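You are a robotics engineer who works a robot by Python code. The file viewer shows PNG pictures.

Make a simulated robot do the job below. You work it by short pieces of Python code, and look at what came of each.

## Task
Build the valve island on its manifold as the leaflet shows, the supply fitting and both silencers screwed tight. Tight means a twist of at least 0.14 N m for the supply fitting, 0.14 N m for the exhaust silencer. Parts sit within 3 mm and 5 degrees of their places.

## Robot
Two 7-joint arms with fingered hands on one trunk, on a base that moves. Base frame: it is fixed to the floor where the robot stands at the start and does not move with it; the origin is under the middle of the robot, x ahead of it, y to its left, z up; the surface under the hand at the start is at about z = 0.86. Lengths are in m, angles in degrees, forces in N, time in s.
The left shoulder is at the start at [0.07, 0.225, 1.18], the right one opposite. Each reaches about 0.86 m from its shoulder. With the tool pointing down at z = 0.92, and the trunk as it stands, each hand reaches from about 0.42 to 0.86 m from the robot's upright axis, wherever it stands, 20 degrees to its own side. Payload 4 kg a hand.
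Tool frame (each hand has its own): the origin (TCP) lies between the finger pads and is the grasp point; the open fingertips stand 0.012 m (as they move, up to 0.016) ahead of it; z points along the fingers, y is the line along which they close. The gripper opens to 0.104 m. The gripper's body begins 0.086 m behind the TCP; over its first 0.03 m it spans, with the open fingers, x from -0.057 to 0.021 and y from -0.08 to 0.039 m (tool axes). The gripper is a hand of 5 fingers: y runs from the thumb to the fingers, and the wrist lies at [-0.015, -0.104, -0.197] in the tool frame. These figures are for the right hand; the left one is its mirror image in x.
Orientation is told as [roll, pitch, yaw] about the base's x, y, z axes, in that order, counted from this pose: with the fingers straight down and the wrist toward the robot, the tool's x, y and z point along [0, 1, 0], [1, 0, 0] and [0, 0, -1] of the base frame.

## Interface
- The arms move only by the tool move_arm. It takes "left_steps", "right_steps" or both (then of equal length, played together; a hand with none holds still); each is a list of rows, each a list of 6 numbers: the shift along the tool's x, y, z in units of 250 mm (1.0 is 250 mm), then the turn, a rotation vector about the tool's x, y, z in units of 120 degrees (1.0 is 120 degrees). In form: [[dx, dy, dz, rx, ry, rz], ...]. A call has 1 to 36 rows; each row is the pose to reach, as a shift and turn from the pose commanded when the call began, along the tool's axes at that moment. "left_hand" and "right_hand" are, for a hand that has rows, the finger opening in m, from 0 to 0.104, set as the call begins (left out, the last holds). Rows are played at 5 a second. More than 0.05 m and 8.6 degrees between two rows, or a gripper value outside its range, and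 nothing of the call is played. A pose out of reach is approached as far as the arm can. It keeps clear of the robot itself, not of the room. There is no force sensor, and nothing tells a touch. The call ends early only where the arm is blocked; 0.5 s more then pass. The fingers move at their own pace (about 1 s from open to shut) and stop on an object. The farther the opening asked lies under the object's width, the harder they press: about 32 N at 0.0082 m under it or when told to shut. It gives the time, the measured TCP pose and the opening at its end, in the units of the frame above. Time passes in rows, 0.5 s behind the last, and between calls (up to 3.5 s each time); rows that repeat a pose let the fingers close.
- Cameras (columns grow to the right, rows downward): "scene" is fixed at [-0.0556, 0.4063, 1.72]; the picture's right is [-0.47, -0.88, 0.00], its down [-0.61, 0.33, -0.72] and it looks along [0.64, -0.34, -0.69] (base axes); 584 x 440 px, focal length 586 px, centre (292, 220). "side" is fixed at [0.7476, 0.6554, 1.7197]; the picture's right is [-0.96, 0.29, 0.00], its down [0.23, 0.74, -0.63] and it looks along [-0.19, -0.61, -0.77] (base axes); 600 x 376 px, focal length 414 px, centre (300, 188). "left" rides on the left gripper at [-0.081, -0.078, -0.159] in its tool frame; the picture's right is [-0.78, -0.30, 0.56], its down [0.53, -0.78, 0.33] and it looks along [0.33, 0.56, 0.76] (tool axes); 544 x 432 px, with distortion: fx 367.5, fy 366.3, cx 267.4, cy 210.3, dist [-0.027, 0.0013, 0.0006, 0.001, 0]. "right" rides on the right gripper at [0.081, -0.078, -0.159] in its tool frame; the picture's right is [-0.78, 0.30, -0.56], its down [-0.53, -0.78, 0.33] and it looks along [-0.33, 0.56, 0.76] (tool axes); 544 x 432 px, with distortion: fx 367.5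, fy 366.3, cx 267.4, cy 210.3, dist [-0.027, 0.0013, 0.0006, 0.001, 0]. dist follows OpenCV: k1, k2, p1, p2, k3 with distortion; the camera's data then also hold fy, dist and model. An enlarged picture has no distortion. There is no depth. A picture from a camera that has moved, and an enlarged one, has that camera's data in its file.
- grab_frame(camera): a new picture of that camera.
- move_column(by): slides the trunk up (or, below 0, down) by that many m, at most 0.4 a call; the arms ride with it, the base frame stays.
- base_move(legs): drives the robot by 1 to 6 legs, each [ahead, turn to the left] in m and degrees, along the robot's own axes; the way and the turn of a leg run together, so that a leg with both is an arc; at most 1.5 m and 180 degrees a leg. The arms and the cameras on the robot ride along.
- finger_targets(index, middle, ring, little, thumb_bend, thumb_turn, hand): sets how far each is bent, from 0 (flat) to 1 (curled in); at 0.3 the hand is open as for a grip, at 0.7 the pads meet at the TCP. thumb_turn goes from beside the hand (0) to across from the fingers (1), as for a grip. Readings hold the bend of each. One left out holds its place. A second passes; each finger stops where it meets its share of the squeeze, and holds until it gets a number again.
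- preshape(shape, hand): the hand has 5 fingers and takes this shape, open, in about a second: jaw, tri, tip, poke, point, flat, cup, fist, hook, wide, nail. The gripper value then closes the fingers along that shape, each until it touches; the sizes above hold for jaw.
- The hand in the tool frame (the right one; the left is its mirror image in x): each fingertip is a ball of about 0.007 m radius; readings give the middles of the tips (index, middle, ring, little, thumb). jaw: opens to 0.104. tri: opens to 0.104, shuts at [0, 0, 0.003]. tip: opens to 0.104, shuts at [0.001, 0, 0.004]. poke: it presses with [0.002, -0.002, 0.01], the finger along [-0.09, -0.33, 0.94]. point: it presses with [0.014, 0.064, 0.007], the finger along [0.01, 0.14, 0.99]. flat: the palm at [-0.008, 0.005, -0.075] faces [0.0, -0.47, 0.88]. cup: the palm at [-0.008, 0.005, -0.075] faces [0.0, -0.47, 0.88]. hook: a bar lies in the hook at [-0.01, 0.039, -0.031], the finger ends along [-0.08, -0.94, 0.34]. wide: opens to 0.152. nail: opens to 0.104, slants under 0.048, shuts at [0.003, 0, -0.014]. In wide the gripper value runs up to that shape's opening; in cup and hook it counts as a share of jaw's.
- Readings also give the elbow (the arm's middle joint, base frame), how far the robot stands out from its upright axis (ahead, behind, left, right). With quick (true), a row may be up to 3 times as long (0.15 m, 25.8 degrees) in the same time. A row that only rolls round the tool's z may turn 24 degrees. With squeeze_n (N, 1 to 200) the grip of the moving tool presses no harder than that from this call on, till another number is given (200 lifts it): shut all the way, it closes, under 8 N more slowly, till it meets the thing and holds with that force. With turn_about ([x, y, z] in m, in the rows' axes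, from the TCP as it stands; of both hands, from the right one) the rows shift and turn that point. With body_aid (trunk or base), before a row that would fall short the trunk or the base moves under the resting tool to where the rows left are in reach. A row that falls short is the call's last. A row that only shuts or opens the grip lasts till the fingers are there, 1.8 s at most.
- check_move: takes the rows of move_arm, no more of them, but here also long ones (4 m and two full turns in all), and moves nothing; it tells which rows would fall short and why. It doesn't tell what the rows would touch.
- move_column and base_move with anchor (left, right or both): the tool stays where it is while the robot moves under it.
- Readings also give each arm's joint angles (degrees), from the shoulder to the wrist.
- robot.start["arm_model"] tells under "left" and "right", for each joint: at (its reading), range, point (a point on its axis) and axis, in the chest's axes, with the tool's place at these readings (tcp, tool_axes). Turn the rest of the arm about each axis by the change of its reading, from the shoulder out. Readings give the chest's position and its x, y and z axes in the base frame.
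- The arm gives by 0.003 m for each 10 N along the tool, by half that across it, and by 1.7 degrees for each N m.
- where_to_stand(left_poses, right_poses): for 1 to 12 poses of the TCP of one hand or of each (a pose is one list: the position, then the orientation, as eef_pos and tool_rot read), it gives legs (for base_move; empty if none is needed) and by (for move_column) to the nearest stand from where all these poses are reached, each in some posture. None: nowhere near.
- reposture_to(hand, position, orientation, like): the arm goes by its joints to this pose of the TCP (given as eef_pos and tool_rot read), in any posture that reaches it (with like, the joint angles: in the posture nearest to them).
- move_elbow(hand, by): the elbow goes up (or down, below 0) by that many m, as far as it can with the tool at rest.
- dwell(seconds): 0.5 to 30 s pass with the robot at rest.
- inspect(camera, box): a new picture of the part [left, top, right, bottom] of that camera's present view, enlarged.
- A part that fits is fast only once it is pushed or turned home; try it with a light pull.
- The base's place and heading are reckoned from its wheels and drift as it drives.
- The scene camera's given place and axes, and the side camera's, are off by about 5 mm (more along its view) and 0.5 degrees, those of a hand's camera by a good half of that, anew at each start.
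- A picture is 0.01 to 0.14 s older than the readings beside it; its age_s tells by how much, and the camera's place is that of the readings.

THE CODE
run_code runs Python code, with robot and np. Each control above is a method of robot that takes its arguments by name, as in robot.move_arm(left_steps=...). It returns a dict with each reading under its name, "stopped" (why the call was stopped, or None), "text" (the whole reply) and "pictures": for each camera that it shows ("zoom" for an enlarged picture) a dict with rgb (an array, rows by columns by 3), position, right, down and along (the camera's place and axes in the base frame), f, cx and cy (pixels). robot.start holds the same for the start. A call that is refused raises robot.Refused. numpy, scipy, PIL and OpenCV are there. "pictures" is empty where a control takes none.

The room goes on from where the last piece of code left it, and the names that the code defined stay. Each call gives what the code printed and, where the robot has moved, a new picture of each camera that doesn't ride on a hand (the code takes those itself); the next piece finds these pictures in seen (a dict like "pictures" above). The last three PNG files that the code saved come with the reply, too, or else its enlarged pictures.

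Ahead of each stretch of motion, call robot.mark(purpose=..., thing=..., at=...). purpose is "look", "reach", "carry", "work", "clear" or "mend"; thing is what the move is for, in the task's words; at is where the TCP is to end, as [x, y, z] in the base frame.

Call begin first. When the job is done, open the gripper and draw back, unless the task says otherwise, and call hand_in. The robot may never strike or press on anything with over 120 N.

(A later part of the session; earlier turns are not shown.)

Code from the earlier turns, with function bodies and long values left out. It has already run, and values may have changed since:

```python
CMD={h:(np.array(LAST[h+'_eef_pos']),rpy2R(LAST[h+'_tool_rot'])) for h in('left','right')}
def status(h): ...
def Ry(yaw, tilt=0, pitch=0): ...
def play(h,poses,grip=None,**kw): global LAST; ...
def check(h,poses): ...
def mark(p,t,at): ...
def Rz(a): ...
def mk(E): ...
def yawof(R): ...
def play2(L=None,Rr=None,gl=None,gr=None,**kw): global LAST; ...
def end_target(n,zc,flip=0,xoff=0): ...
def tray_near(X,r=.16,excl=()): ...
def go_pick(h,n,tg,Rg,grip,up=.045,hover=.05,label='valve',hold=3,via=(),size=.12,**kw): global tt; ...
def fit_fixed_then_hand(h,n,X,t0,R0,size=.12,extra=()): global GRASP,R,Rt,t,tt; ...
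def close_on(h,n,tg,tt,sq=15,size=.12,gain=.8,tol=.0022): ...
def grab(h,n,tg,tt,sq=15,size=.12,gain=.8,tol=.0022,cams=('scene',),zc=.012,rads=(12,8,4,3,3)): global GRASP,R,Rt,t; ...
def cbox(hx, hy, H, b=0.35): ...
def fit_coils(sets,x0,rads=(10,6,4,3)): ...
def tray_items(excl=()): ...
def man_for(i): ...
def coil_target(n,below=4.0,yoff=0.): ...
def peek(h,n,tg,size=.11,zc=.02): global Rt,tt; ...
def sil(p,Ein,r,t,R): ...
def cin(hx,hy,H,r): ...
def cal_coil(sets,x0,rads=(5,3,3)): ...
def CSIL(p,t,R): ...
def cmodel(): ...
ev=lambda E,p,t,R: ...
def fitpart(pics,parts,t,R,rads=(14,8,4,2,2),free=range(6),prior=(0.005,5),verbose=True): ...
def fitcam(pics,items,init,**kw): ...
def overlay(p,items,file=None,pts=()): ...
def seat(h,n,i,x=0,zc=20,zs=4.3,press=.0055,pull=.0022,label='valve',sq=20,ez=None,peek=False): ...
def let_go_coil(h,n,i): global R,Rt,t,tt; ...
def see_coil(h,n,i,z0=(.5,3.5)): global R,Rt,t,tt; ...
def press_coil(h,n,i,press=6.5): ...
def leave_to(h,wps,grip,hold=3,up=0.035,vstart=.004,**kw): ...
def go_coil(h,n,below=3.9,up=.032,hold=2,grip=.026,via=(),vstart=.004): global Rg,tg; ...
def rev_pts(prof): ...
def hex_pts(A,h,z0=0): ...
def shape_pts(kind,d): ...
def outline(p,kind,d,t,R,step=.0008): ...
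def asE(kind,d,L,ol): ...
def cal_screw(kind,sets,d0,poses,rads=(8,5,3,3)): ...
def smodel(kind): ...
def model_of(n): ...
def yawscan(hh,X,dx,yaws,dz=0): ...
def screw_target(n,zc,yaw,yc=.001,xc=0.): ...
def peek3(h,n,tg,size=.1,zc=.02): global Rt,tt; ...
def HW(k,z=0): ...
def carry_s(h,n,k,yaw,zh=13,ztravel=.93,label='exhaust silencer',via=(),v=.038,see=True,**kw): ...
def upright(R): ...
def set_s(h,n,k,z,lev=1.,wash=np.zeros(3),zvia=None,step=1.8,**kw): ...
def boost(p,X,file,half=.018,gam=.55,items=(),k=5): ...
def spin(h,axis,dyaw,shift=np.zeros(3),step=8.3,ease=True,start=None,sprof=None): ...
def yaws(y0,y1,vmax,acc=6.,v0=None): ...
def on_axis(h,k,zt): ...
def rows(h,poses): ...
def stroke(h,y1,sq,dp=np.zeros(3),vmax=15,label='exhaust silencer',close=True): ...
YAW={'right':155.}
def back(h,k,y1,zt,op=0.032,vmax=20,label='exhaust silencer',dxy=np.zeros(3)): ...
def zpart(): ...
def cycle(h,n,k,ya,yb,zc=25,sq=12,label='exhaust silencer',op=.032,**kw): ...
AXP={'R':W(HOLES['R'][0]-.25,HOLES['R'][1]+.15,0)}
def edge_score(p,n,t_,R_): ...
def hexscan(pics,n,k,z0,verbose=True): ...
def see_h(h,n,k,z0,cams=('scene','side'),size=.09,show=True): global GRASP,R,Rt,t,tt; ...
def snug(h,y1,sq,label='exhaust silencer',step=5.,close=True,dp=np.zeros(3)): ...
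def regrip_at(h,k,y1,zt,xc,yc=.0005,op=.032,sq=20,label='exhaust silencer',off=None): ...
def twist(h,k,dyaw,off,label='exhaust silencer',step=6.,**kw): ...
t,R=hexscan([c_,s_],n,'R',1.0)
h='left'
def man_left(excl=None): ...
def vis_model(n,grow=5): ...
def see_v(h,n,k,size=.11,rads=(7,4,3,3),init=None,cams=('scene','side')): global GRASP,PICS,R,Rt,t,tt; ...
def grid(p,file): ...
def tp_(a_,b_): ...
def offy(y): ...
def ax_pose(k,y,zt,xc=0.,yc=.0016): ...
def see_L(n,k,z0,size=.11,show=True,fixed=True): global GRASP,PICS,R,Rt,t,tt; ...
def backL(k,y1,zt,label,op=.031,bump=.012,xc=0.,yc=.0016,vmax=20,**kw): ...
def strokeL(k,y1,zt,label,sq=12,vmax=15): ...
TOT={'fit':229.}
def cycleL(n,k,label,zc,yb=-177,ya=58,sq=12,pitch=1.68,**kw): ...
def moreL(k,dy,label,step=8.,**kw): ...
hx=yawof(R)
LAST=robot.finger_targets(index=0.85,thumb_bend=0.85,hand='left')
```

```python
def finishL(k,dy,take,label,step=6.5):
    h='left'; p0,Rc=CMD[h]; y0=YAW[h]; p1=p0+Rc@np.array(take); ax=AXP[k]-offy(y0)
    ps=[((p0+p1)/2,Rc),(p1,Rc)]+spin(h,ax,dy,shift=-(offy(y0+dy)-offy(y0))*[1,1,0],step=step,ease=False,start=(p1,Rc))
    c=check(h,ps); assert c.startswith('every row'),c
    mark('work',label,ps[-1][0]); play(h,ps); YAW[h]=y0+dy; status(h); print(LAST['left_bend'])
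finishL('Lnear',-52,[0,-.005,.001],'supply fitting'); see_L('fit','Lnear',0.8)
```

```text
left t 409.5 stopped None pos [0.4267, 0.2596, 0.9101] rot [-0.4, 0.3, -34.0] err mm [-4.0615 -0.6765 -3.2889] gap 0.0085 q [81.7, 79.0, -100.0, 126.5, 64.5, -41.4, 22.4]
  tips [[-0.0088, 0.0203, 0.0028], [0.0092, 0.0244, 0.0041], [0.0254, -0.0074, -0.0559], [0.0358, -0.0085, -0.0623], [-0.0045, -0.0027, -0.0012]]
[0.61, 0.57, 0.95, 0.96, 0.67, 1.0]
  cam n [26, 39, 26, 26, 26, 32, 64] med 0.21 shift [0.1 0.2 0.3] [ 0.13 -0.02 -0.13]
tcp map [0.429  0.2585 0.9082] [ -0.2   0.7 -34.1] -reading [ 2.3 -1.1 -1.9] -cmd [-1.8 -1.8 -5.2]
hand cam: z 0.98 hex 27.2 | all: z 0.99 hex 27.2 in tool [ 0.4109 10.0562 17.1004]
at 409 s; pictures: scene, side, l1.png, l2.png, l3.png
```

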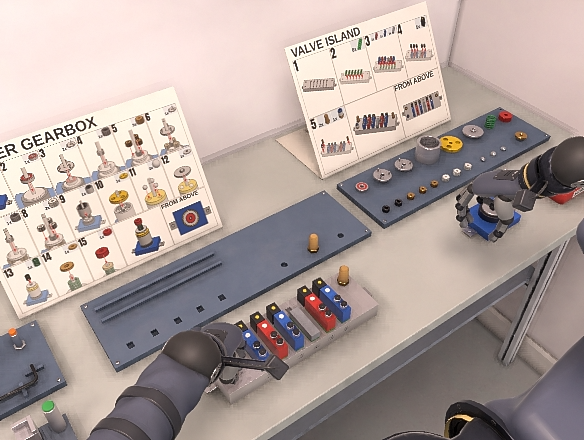

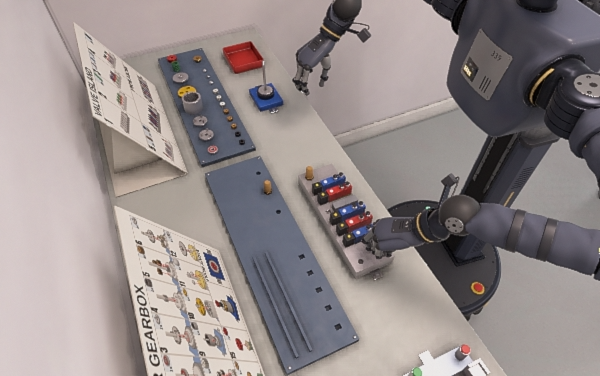

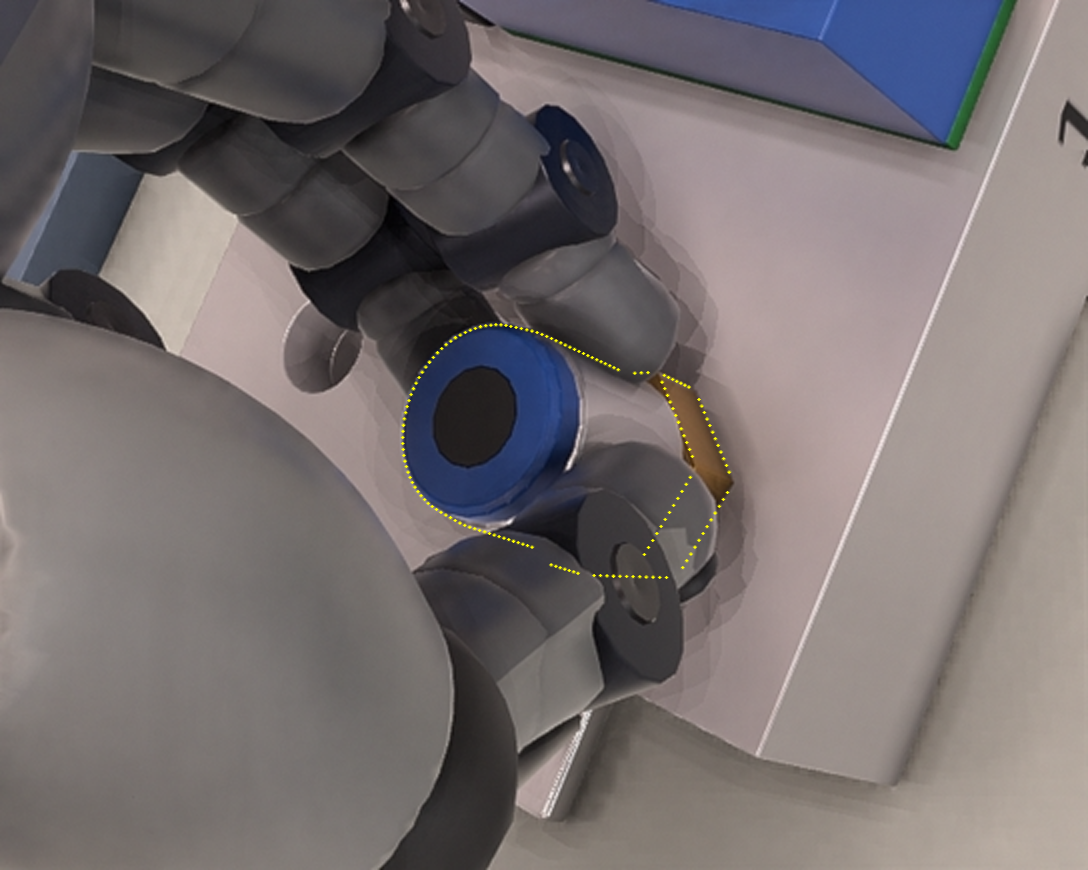

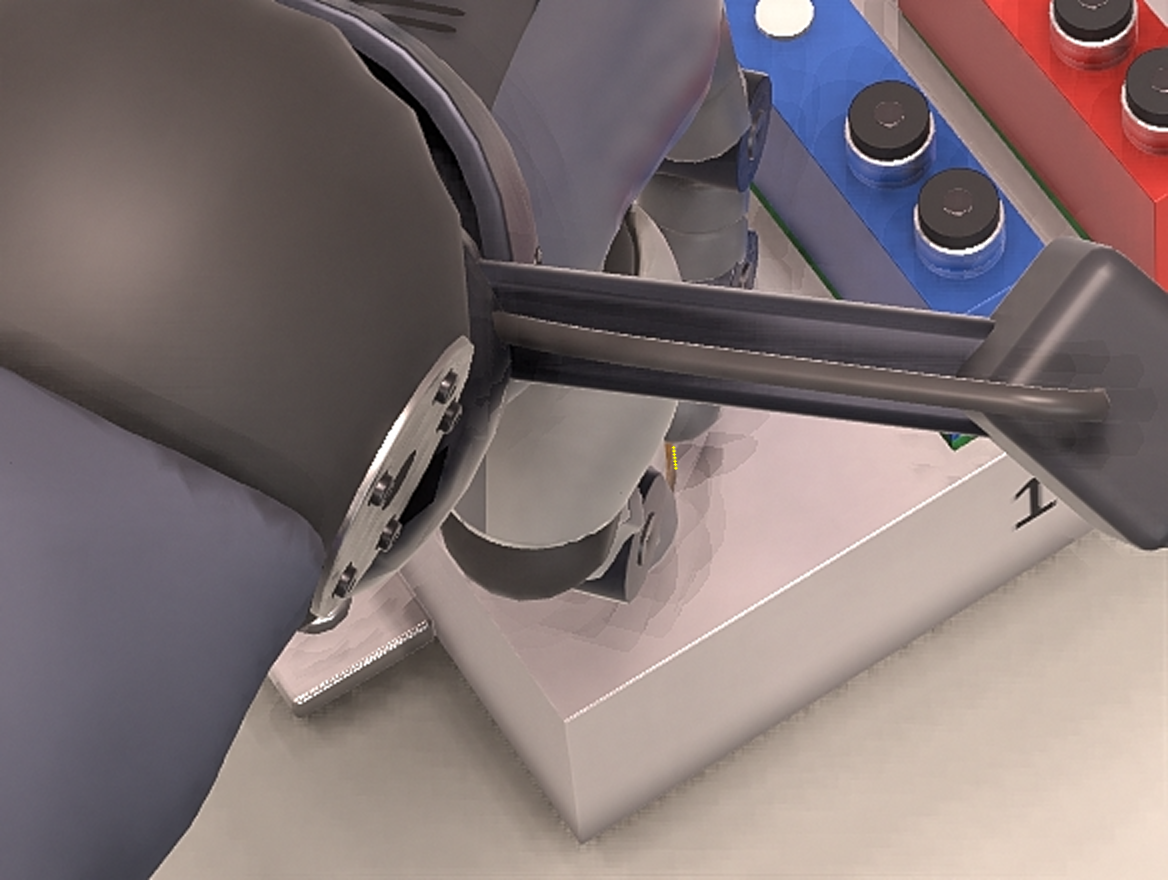

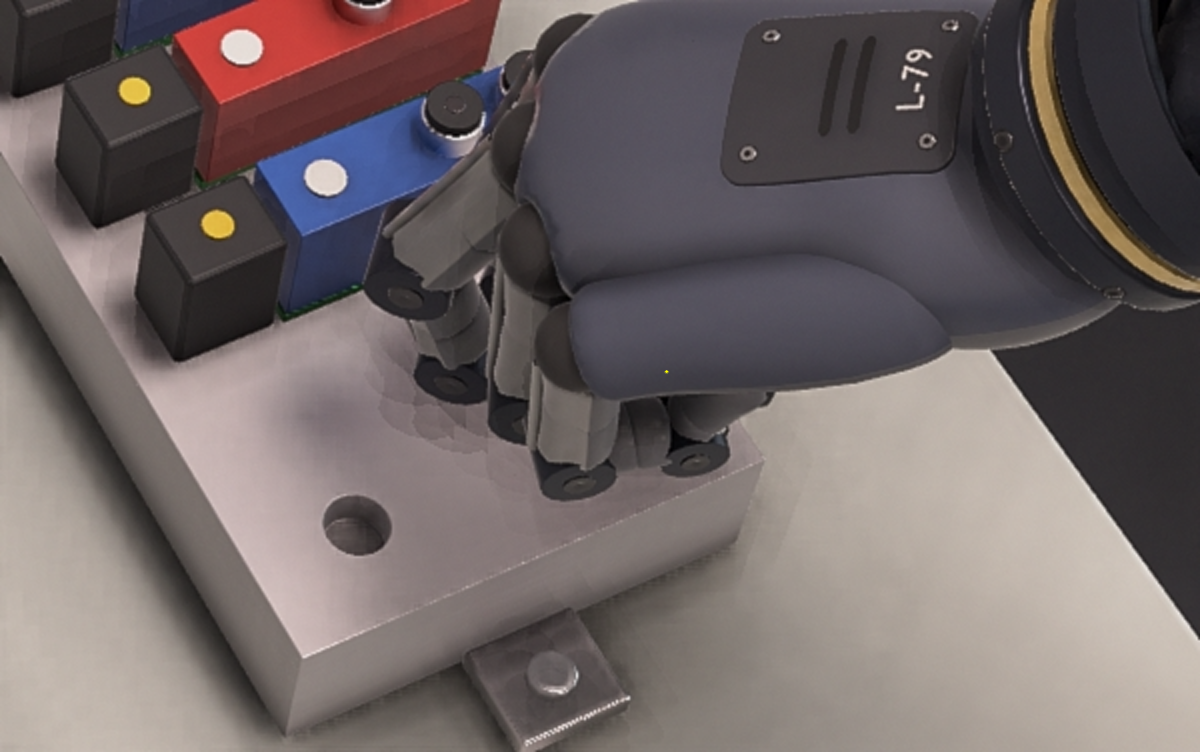

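```python
finishL('Lnear',-22,[-.0012,-.006,0],'supply fitting',step=7.4); see_L('fit','Lnear',0.8)
```

```text
left t 411.1 stopped None pos [0.4242, 0.2631, 0.9094] rot [0.0, 0.2, -56.3] err mm [-4.7025 -2.1301 -3.9889] gap 0.0004 q [81.8, 78.2, -98.9, 118.8, 93.8, -40.9, -21.9]
  tips [[-0.009, 0.017, 0.0023], [0.0086, 0.0268, 0.004], [0.0254, -0.0074, -0.0559], [0.0358, -0.0085, -0.0623], [-0.0089, 0.01, -0.0085]]
[0.64, 0.54, 0.95, 0.96, 0.74, 0.99]
  cam n [27, 22, 55] med 0.35 shift [0.1 0.8 0.4] [ 0.09 -0.02 -0.17]
tcp map [0.4265 0.2626 0.9077] [  0.    0.7 -56.5] -reading [ 2.3 -0.5 -1.7] -cmd [-2.4 -2.6 -5.7]
hand cam: z 0.55 hex 8.3 | all: z 0.53 hex 8.9 in tool [ 3.8636 13.9918 17.0369]
at 411 s; pictures: scene, side, l1.png, l2.png, l3.png
```

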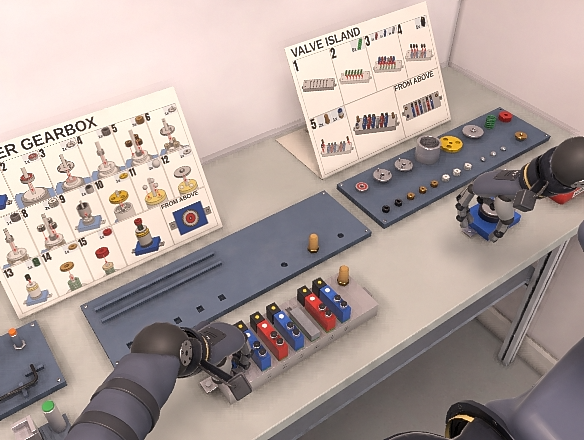

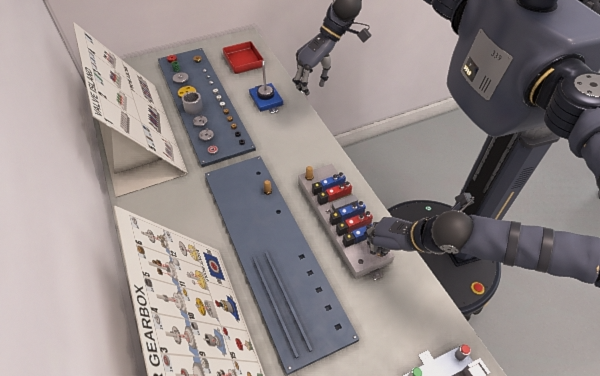

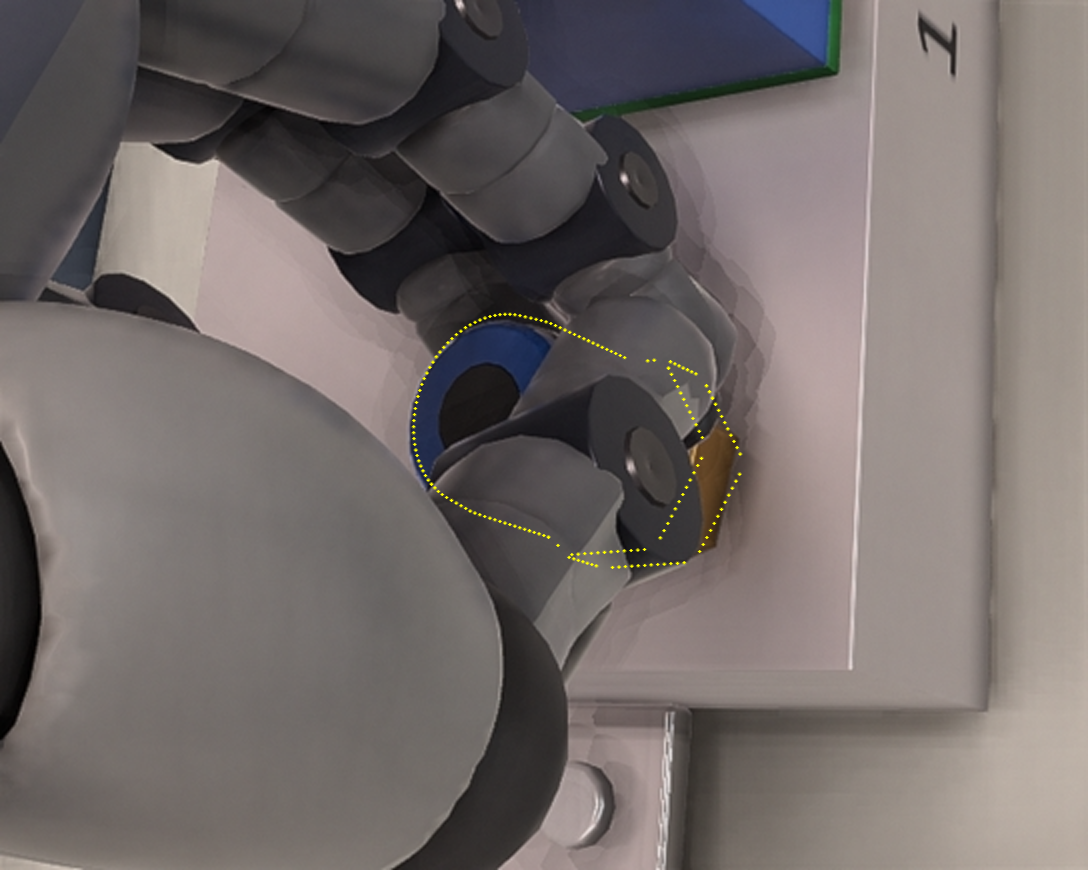

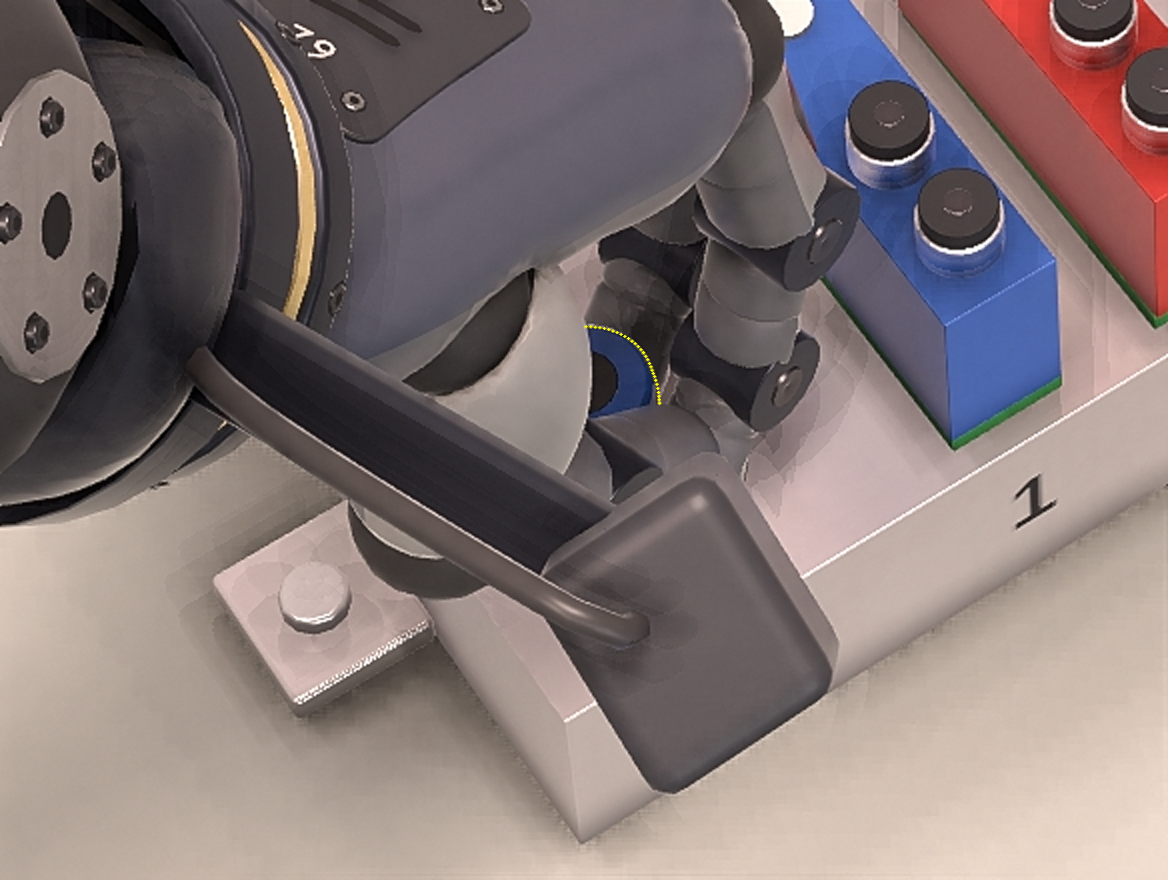

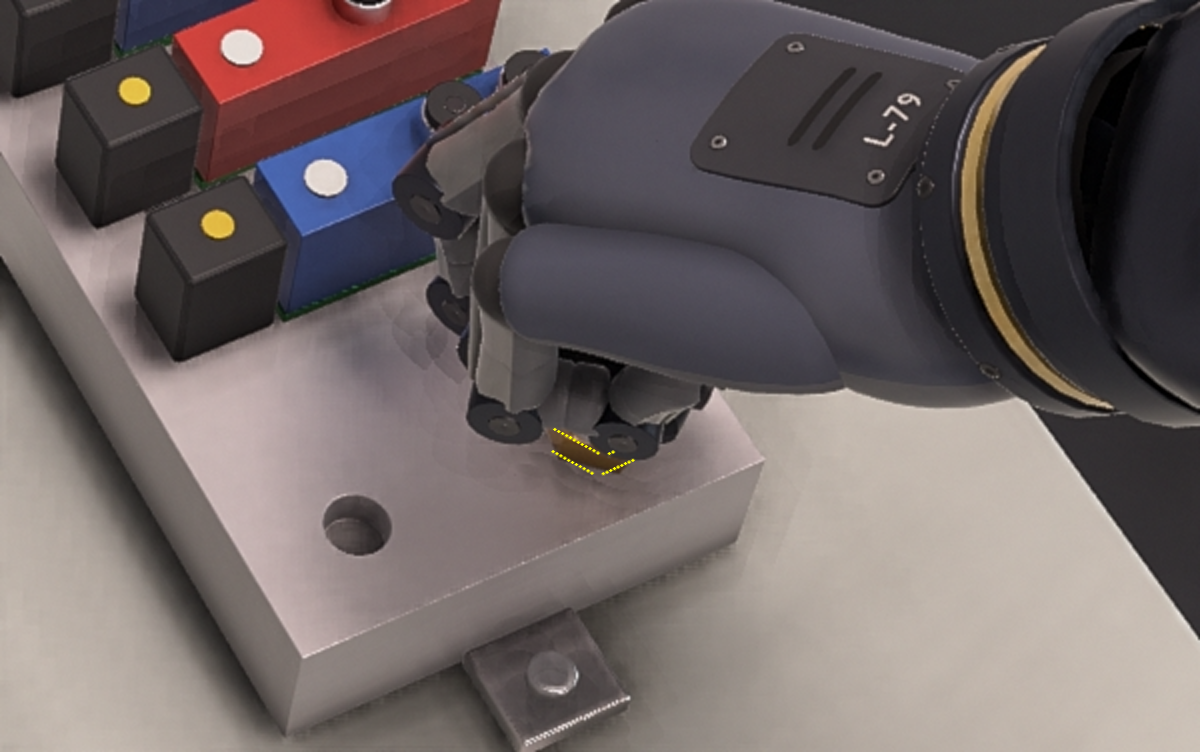

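```python
p0,Rc=CMD[h]; y0=YAW[h]; y1=18; print(y0)
ys=np.linspace(y0,y1,11)[1:]; ps=[(p0,Rc)]
for i,y in enumerate(ys):
    pe=ax_pose('Lnear',y,18.5,-.0034,.0025)[0]; d0=p0-ax_pose('Lnear',y0,18.5,-.0034,.0025)[0]
    ps.append((pe+Rz(y-y0)@d0*max(0,1-(i+1)/4),Ry(y)))
c=check(h,ps); assert c.startswith('every row'),c
mark('mend','supply fitting',ps[-1][0]); play(h,ps,0.033,squeeze_n=32); YAW[h]=y1; status(h); see_L('fit','Lnear',0.8)
```

```text
-56
left t 414.4 stopped None pos [0.4298, 0.2581, 0.9133] rot [-0.1, -0.2, 18.1] err mm [-0.8963  1.8093 -1.0889] gap 0.03 q [78.3, 66.4, -98.3, 134.9, 35.4, -81.1, 94.9]
  tips [[-0.0086, 0.0197, 0.0029], [0.0094, 0.0243, 0.0041], [0.0254, -0.0074, -0.0559], [0.0358, -0.0085, -0.0623], [-0.005, -0.0108, -0.0002]]
  cam n [29, 27, 29, 29, 29, 19, 49, 19, 19, 19, 30, 19, 30, 30, 30] med 0.14 shift [-0.2 -0.3  0.5] [-0.    0.01 -0.05]
tcp map [0.4318 0.2568 0.9118] [ 0.3 -0.  18. ] -reading [ 2.  -1.3 -1.5] -cmd [ 1.1  0.5 -2.6]
hand cam: z 0.84 hex 30.4 | all: z 0.86 hex 29.1 in tool [-5.1615  4.1607 20.8983]
at 414 s; pictures: scene, side, l1.png, l2.png, l3.png
```

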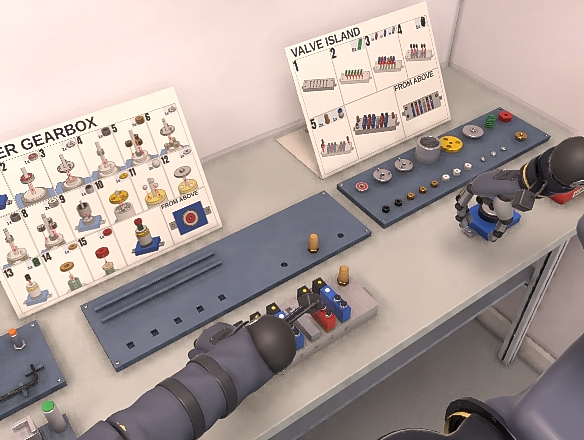

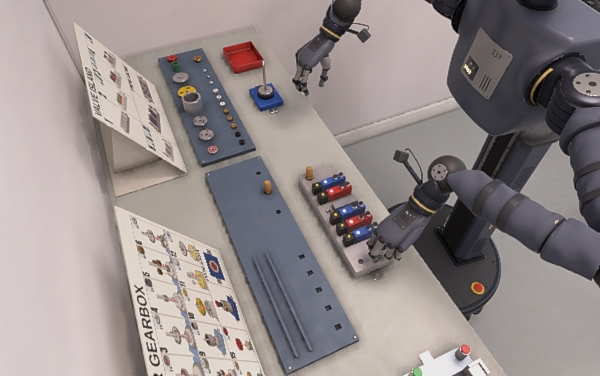

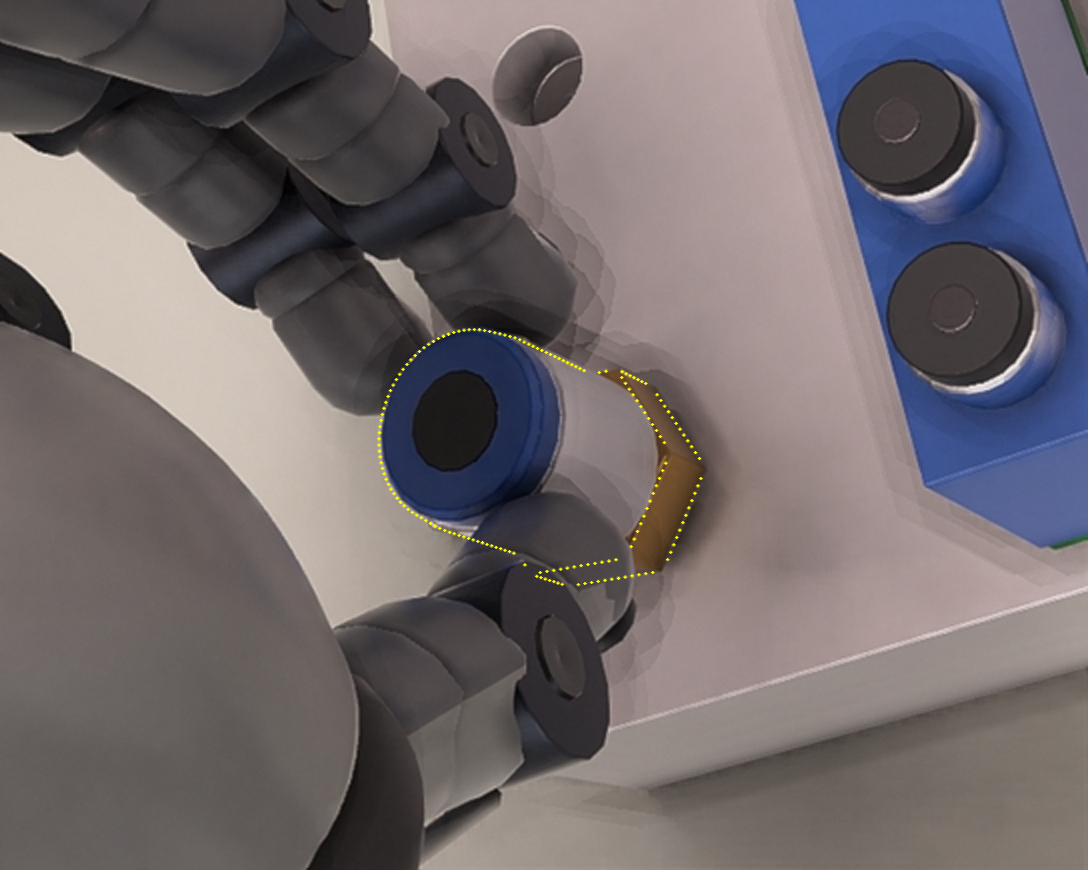

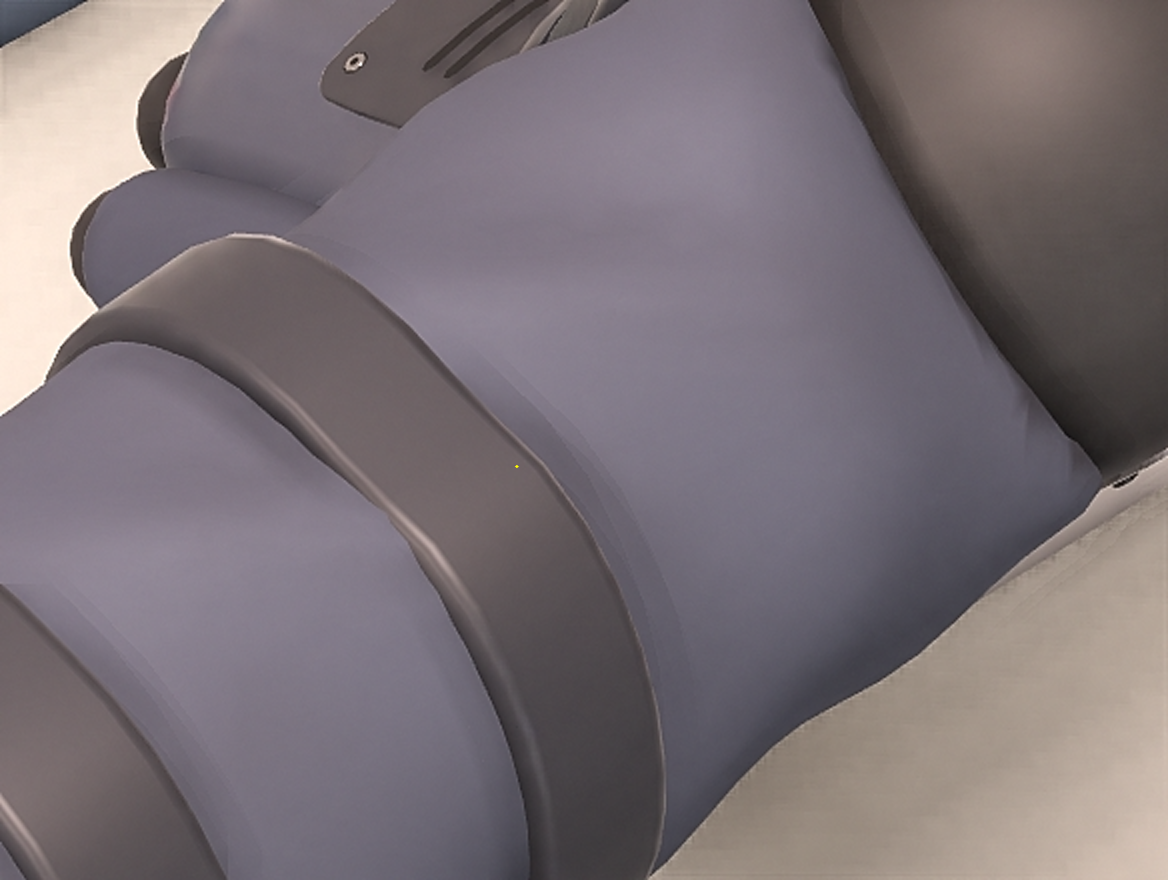

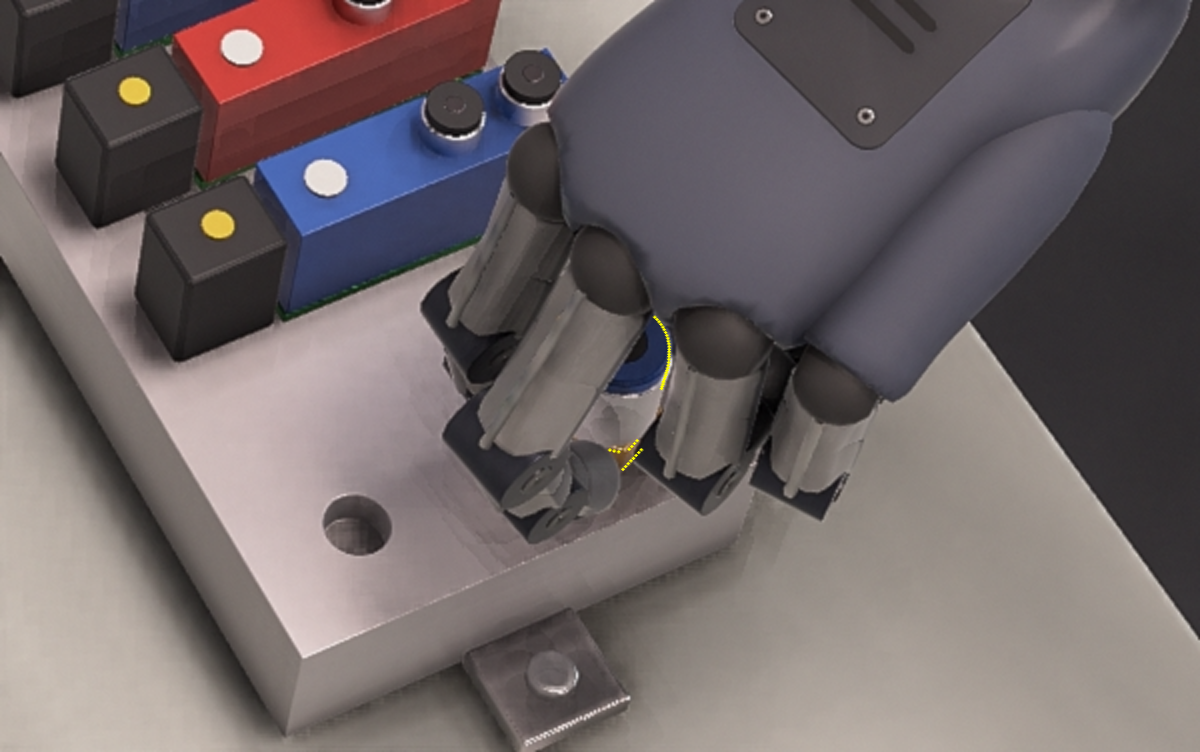

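```python
print(LAST['left_bend'],LAST['left_shape']); print(LAST['text'][:300])
mark('mend','supply fitting',CMD[h][0])
play(h,[CMD[h]],0.040); status(h); print(LAST['left_bend']); see_L('fit','Lnear',0.8)
```

```text
[0.61, 0.57, 0.95, 0.96, 0.6, 0.99] tri
t: 414.4
left_eef_pos: [0.4298, 0.2581, 0.9133]
left_tool_rot: [-0.1, -0.2, 18.1]
left_finger_gap: 0.03
left_shape: tri
left_bend: [0.61, 0.57, 0.95, 0.96, 0.6, 0.99]
left_fingertips: [[-0.0086, 0.0197, 0.0029], [0.0094, 0.0243, 0.0041], [0.0254, -0.0074, -0.0559], [0.0358, -0.0085, -0.0623], [-0.00
left t 415.3 stopped None pos [0.4314, 0.2571, 0.9141] rot [0.0, -0.1, 18.0] err mm [ 0.7037  0.8093 -0.2889] gap 0.0377 q [78.4, 66.2, -98.2, 134.5, 35.6, -81.0, 94.6]
  tips [[-0.0088, 0.0276, 0.0046], [0.0091, 0.0263, 0.0036], [0.0254, -0.0074, -0.0559], [0.0358, -0.0085, -0.0623], [0.0, -0.0265, 0.0035]]
[0.55, 0.55, 0.95, 0.96, 0.56, 1.0]
  cam n [28, 25, 28, 28, 28, 24, 49, 24, 24, 24, 30, 17, 30, 30, 30] med 0.14 shift [ 0.5  0.3 -0.1] [ 0.    0.   -0.01]
tcp map [0.434  0.2563 0.9121] [ 0.4  0.  18. ] -reading [ 2.6 -0.8 -2. ] -cmd [ 3.3  0.  -2.3]
hand cam: z 0.74 hex 24.2 | all: z 0.8 hex 27.3 in tool [-4.0828  2.1857 21.3055]
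at 415 s; pictures: scene, side, l1.png, l2.png, l3.png
```

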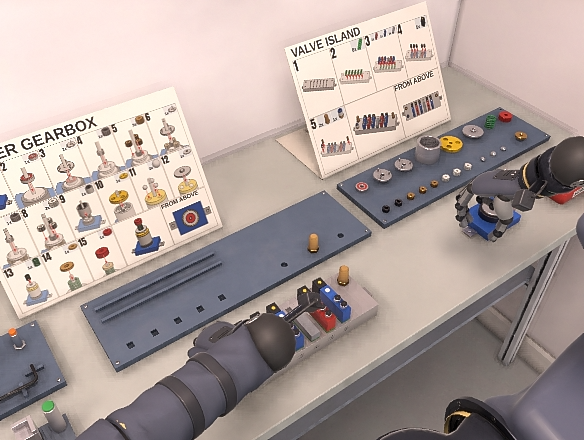

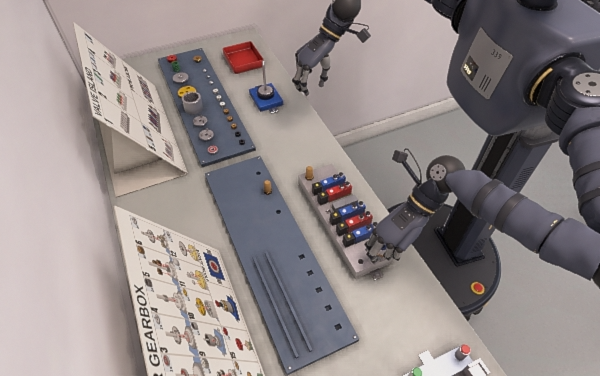

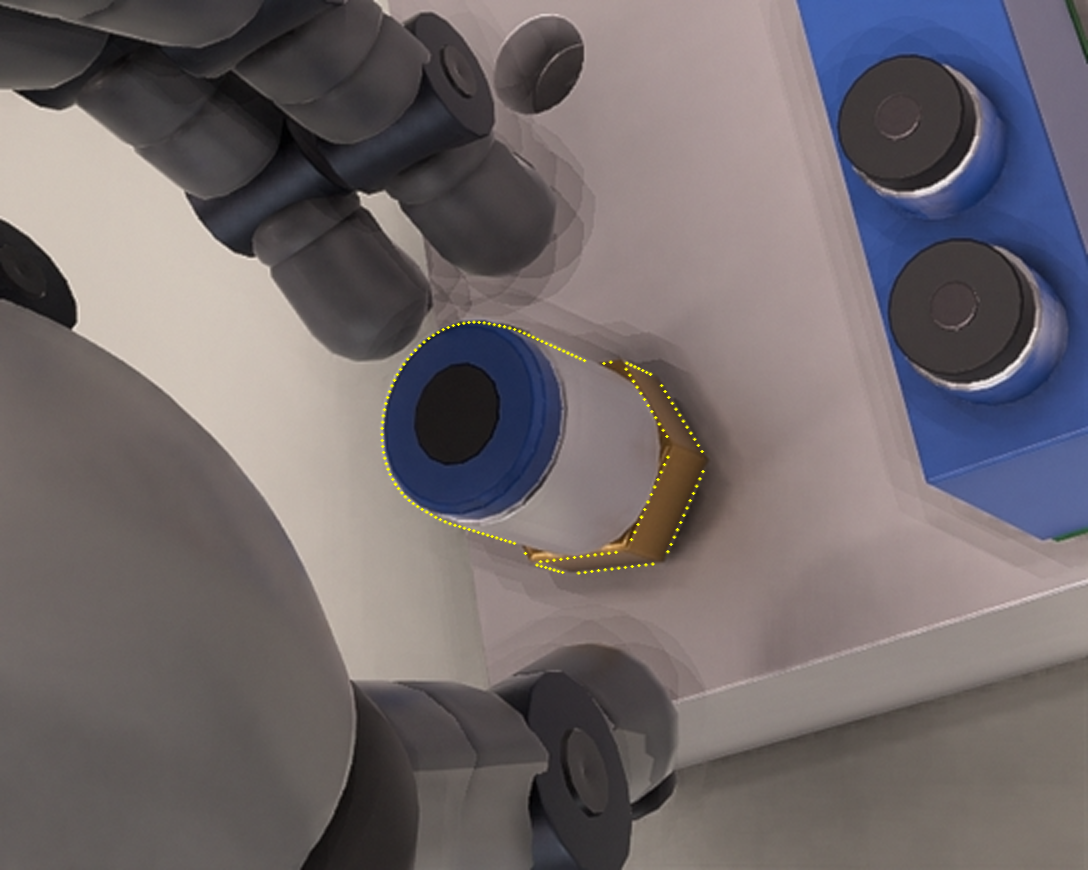

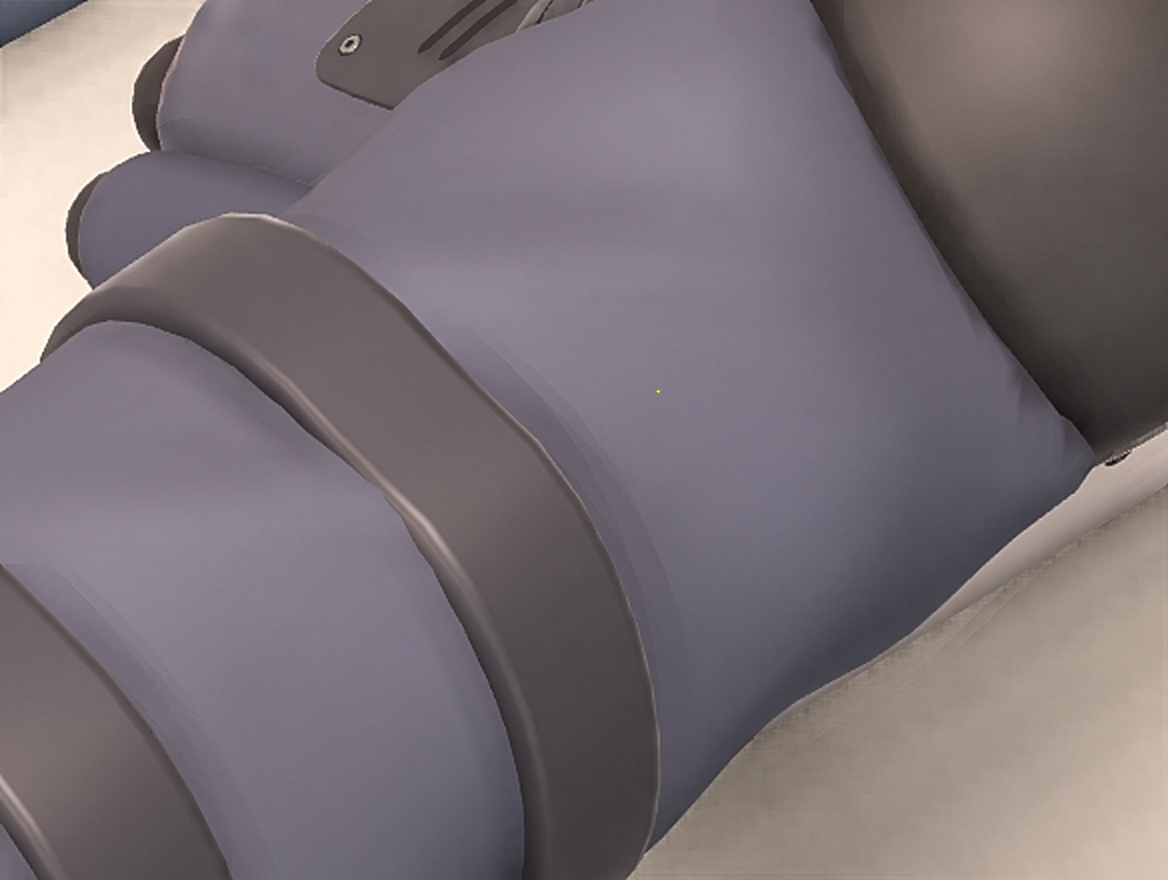

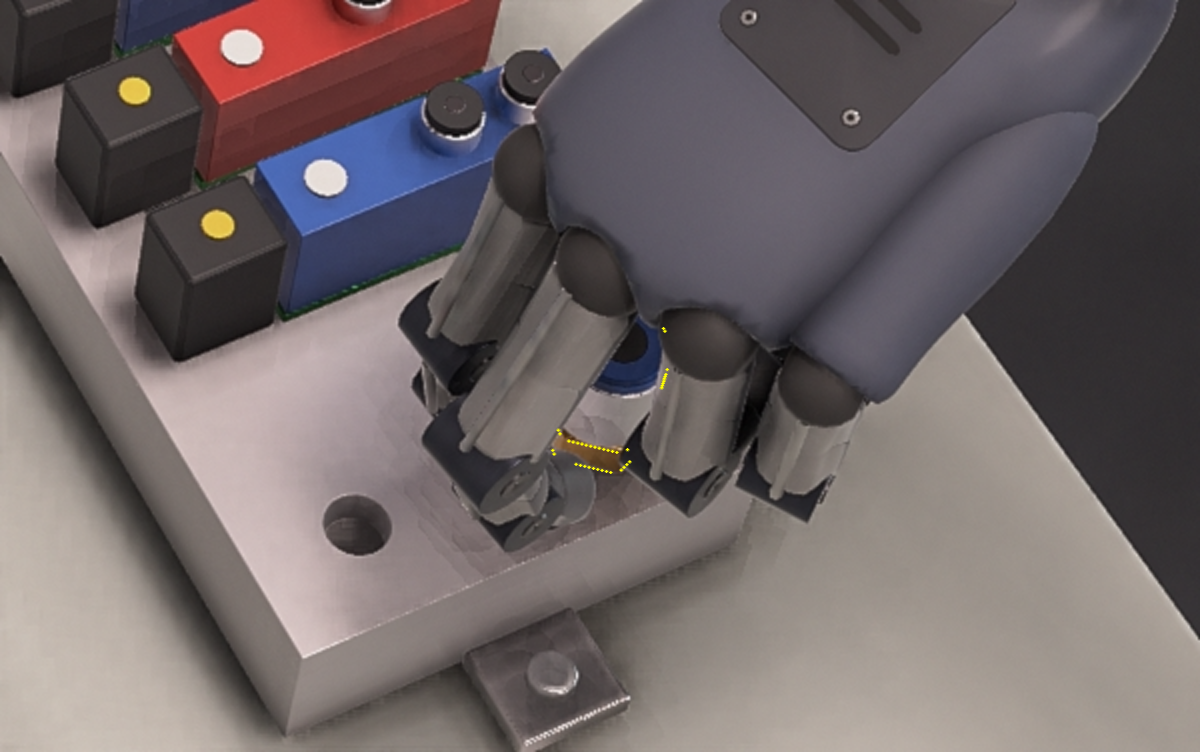

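```python
mark('work','supply fitting',CMD[h][0])
LAST=robot.finger_targets(index=0.8,hand='left'); status(h); print(LAST['left_bend']); see_L('fit','Lnear',0.8,show=False)
LAST=robot.finger_targets(thumb_bend=0.8,hand='left'); status(h); print(LAST['left_bend']); see_L('fit','Lnear',0.8)
```

```text
left t 416.2 stopped None pos [0.4359, 0.2589, 0.9123] rot [0.1, -0.2, 18.2] err mm [ 5.2037  2.6093 -2.0889] gap 0.0241 q [78.5, 66.2, -98.2, 134.1, 35.5, -80.9, 94.6]
  tips [[-0.0091, 0.0107, 0.002], [0.0091, 0.0263, 0.0036], [0.0254, -0.0074, -0.0559], [0.0358, -0.0085, -0.0623], [0.0, -0.0265, 0.0035]]
[0.7, 0.55, 0.95, 0.96, 0.56, 1.0]
  cam n [28, 27, 28, 28, 28, 30, 48, 30, 30, 30, 30, 19, 30, 30, 30] med 0.15 shift [0.1 0.9 0.5] [-0.03 -0.01  0.01]
tcp map [0.4383 0.2588 0.9109] [ 0.4 -0.1 18.2] -reading [ 2.4 -0.1 -1.4] -cmd [ 7.6  2.5 -3.5]
hand cam: z 0.68 hex 26.9 | all: z 0.73 hex 27.6 in tool [-5.1094 -2.6599 20.1392]
left t 417.1 stopped None pos [0.431, 0.2576, 0.9132] rot [0.0, 0.0, 18.1] err mm [ 0.3037  1.3093 -1.1889] gap 0.0131 q [78.3, 66.2, -98.3, 134.6, 35.5, -81.0, 94.7]
  tips [[-0.007, 0.0159, 0.0027], [0.0091, 0.0263, 0.0036], [0.0254, -0.0074, -0.0559], [0.0358, -0.0085, -0.0623], [-0.0028, -0.0115, 0.0024]]
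[0.64, 0.55, 0.95, 0.96, 0.67, 1.0]
  cam n [30, 31, 30, 30, 30, 21, 53, 21, 21, 21, 30, 18, 30, 30, 30] med 0.12 shift [-0.2 -0.5 -0.2] [-0.01  0.01 -0.11]
tcp map [0.4331 0.2564 0.9112] [ 0.4  0.2 18. ] -reading [ 2.1 -1.2 -2. ] -cmd [ 2.4  0.1 -3.1]
hand cam: z 0.85 hex 28.4 | all: z 0.91 hex 27.9 in tool [-4.4122  3.0838 20.2949]
at 417 s; pictures: scene, side, l1.png, l2.png, l3.png
```

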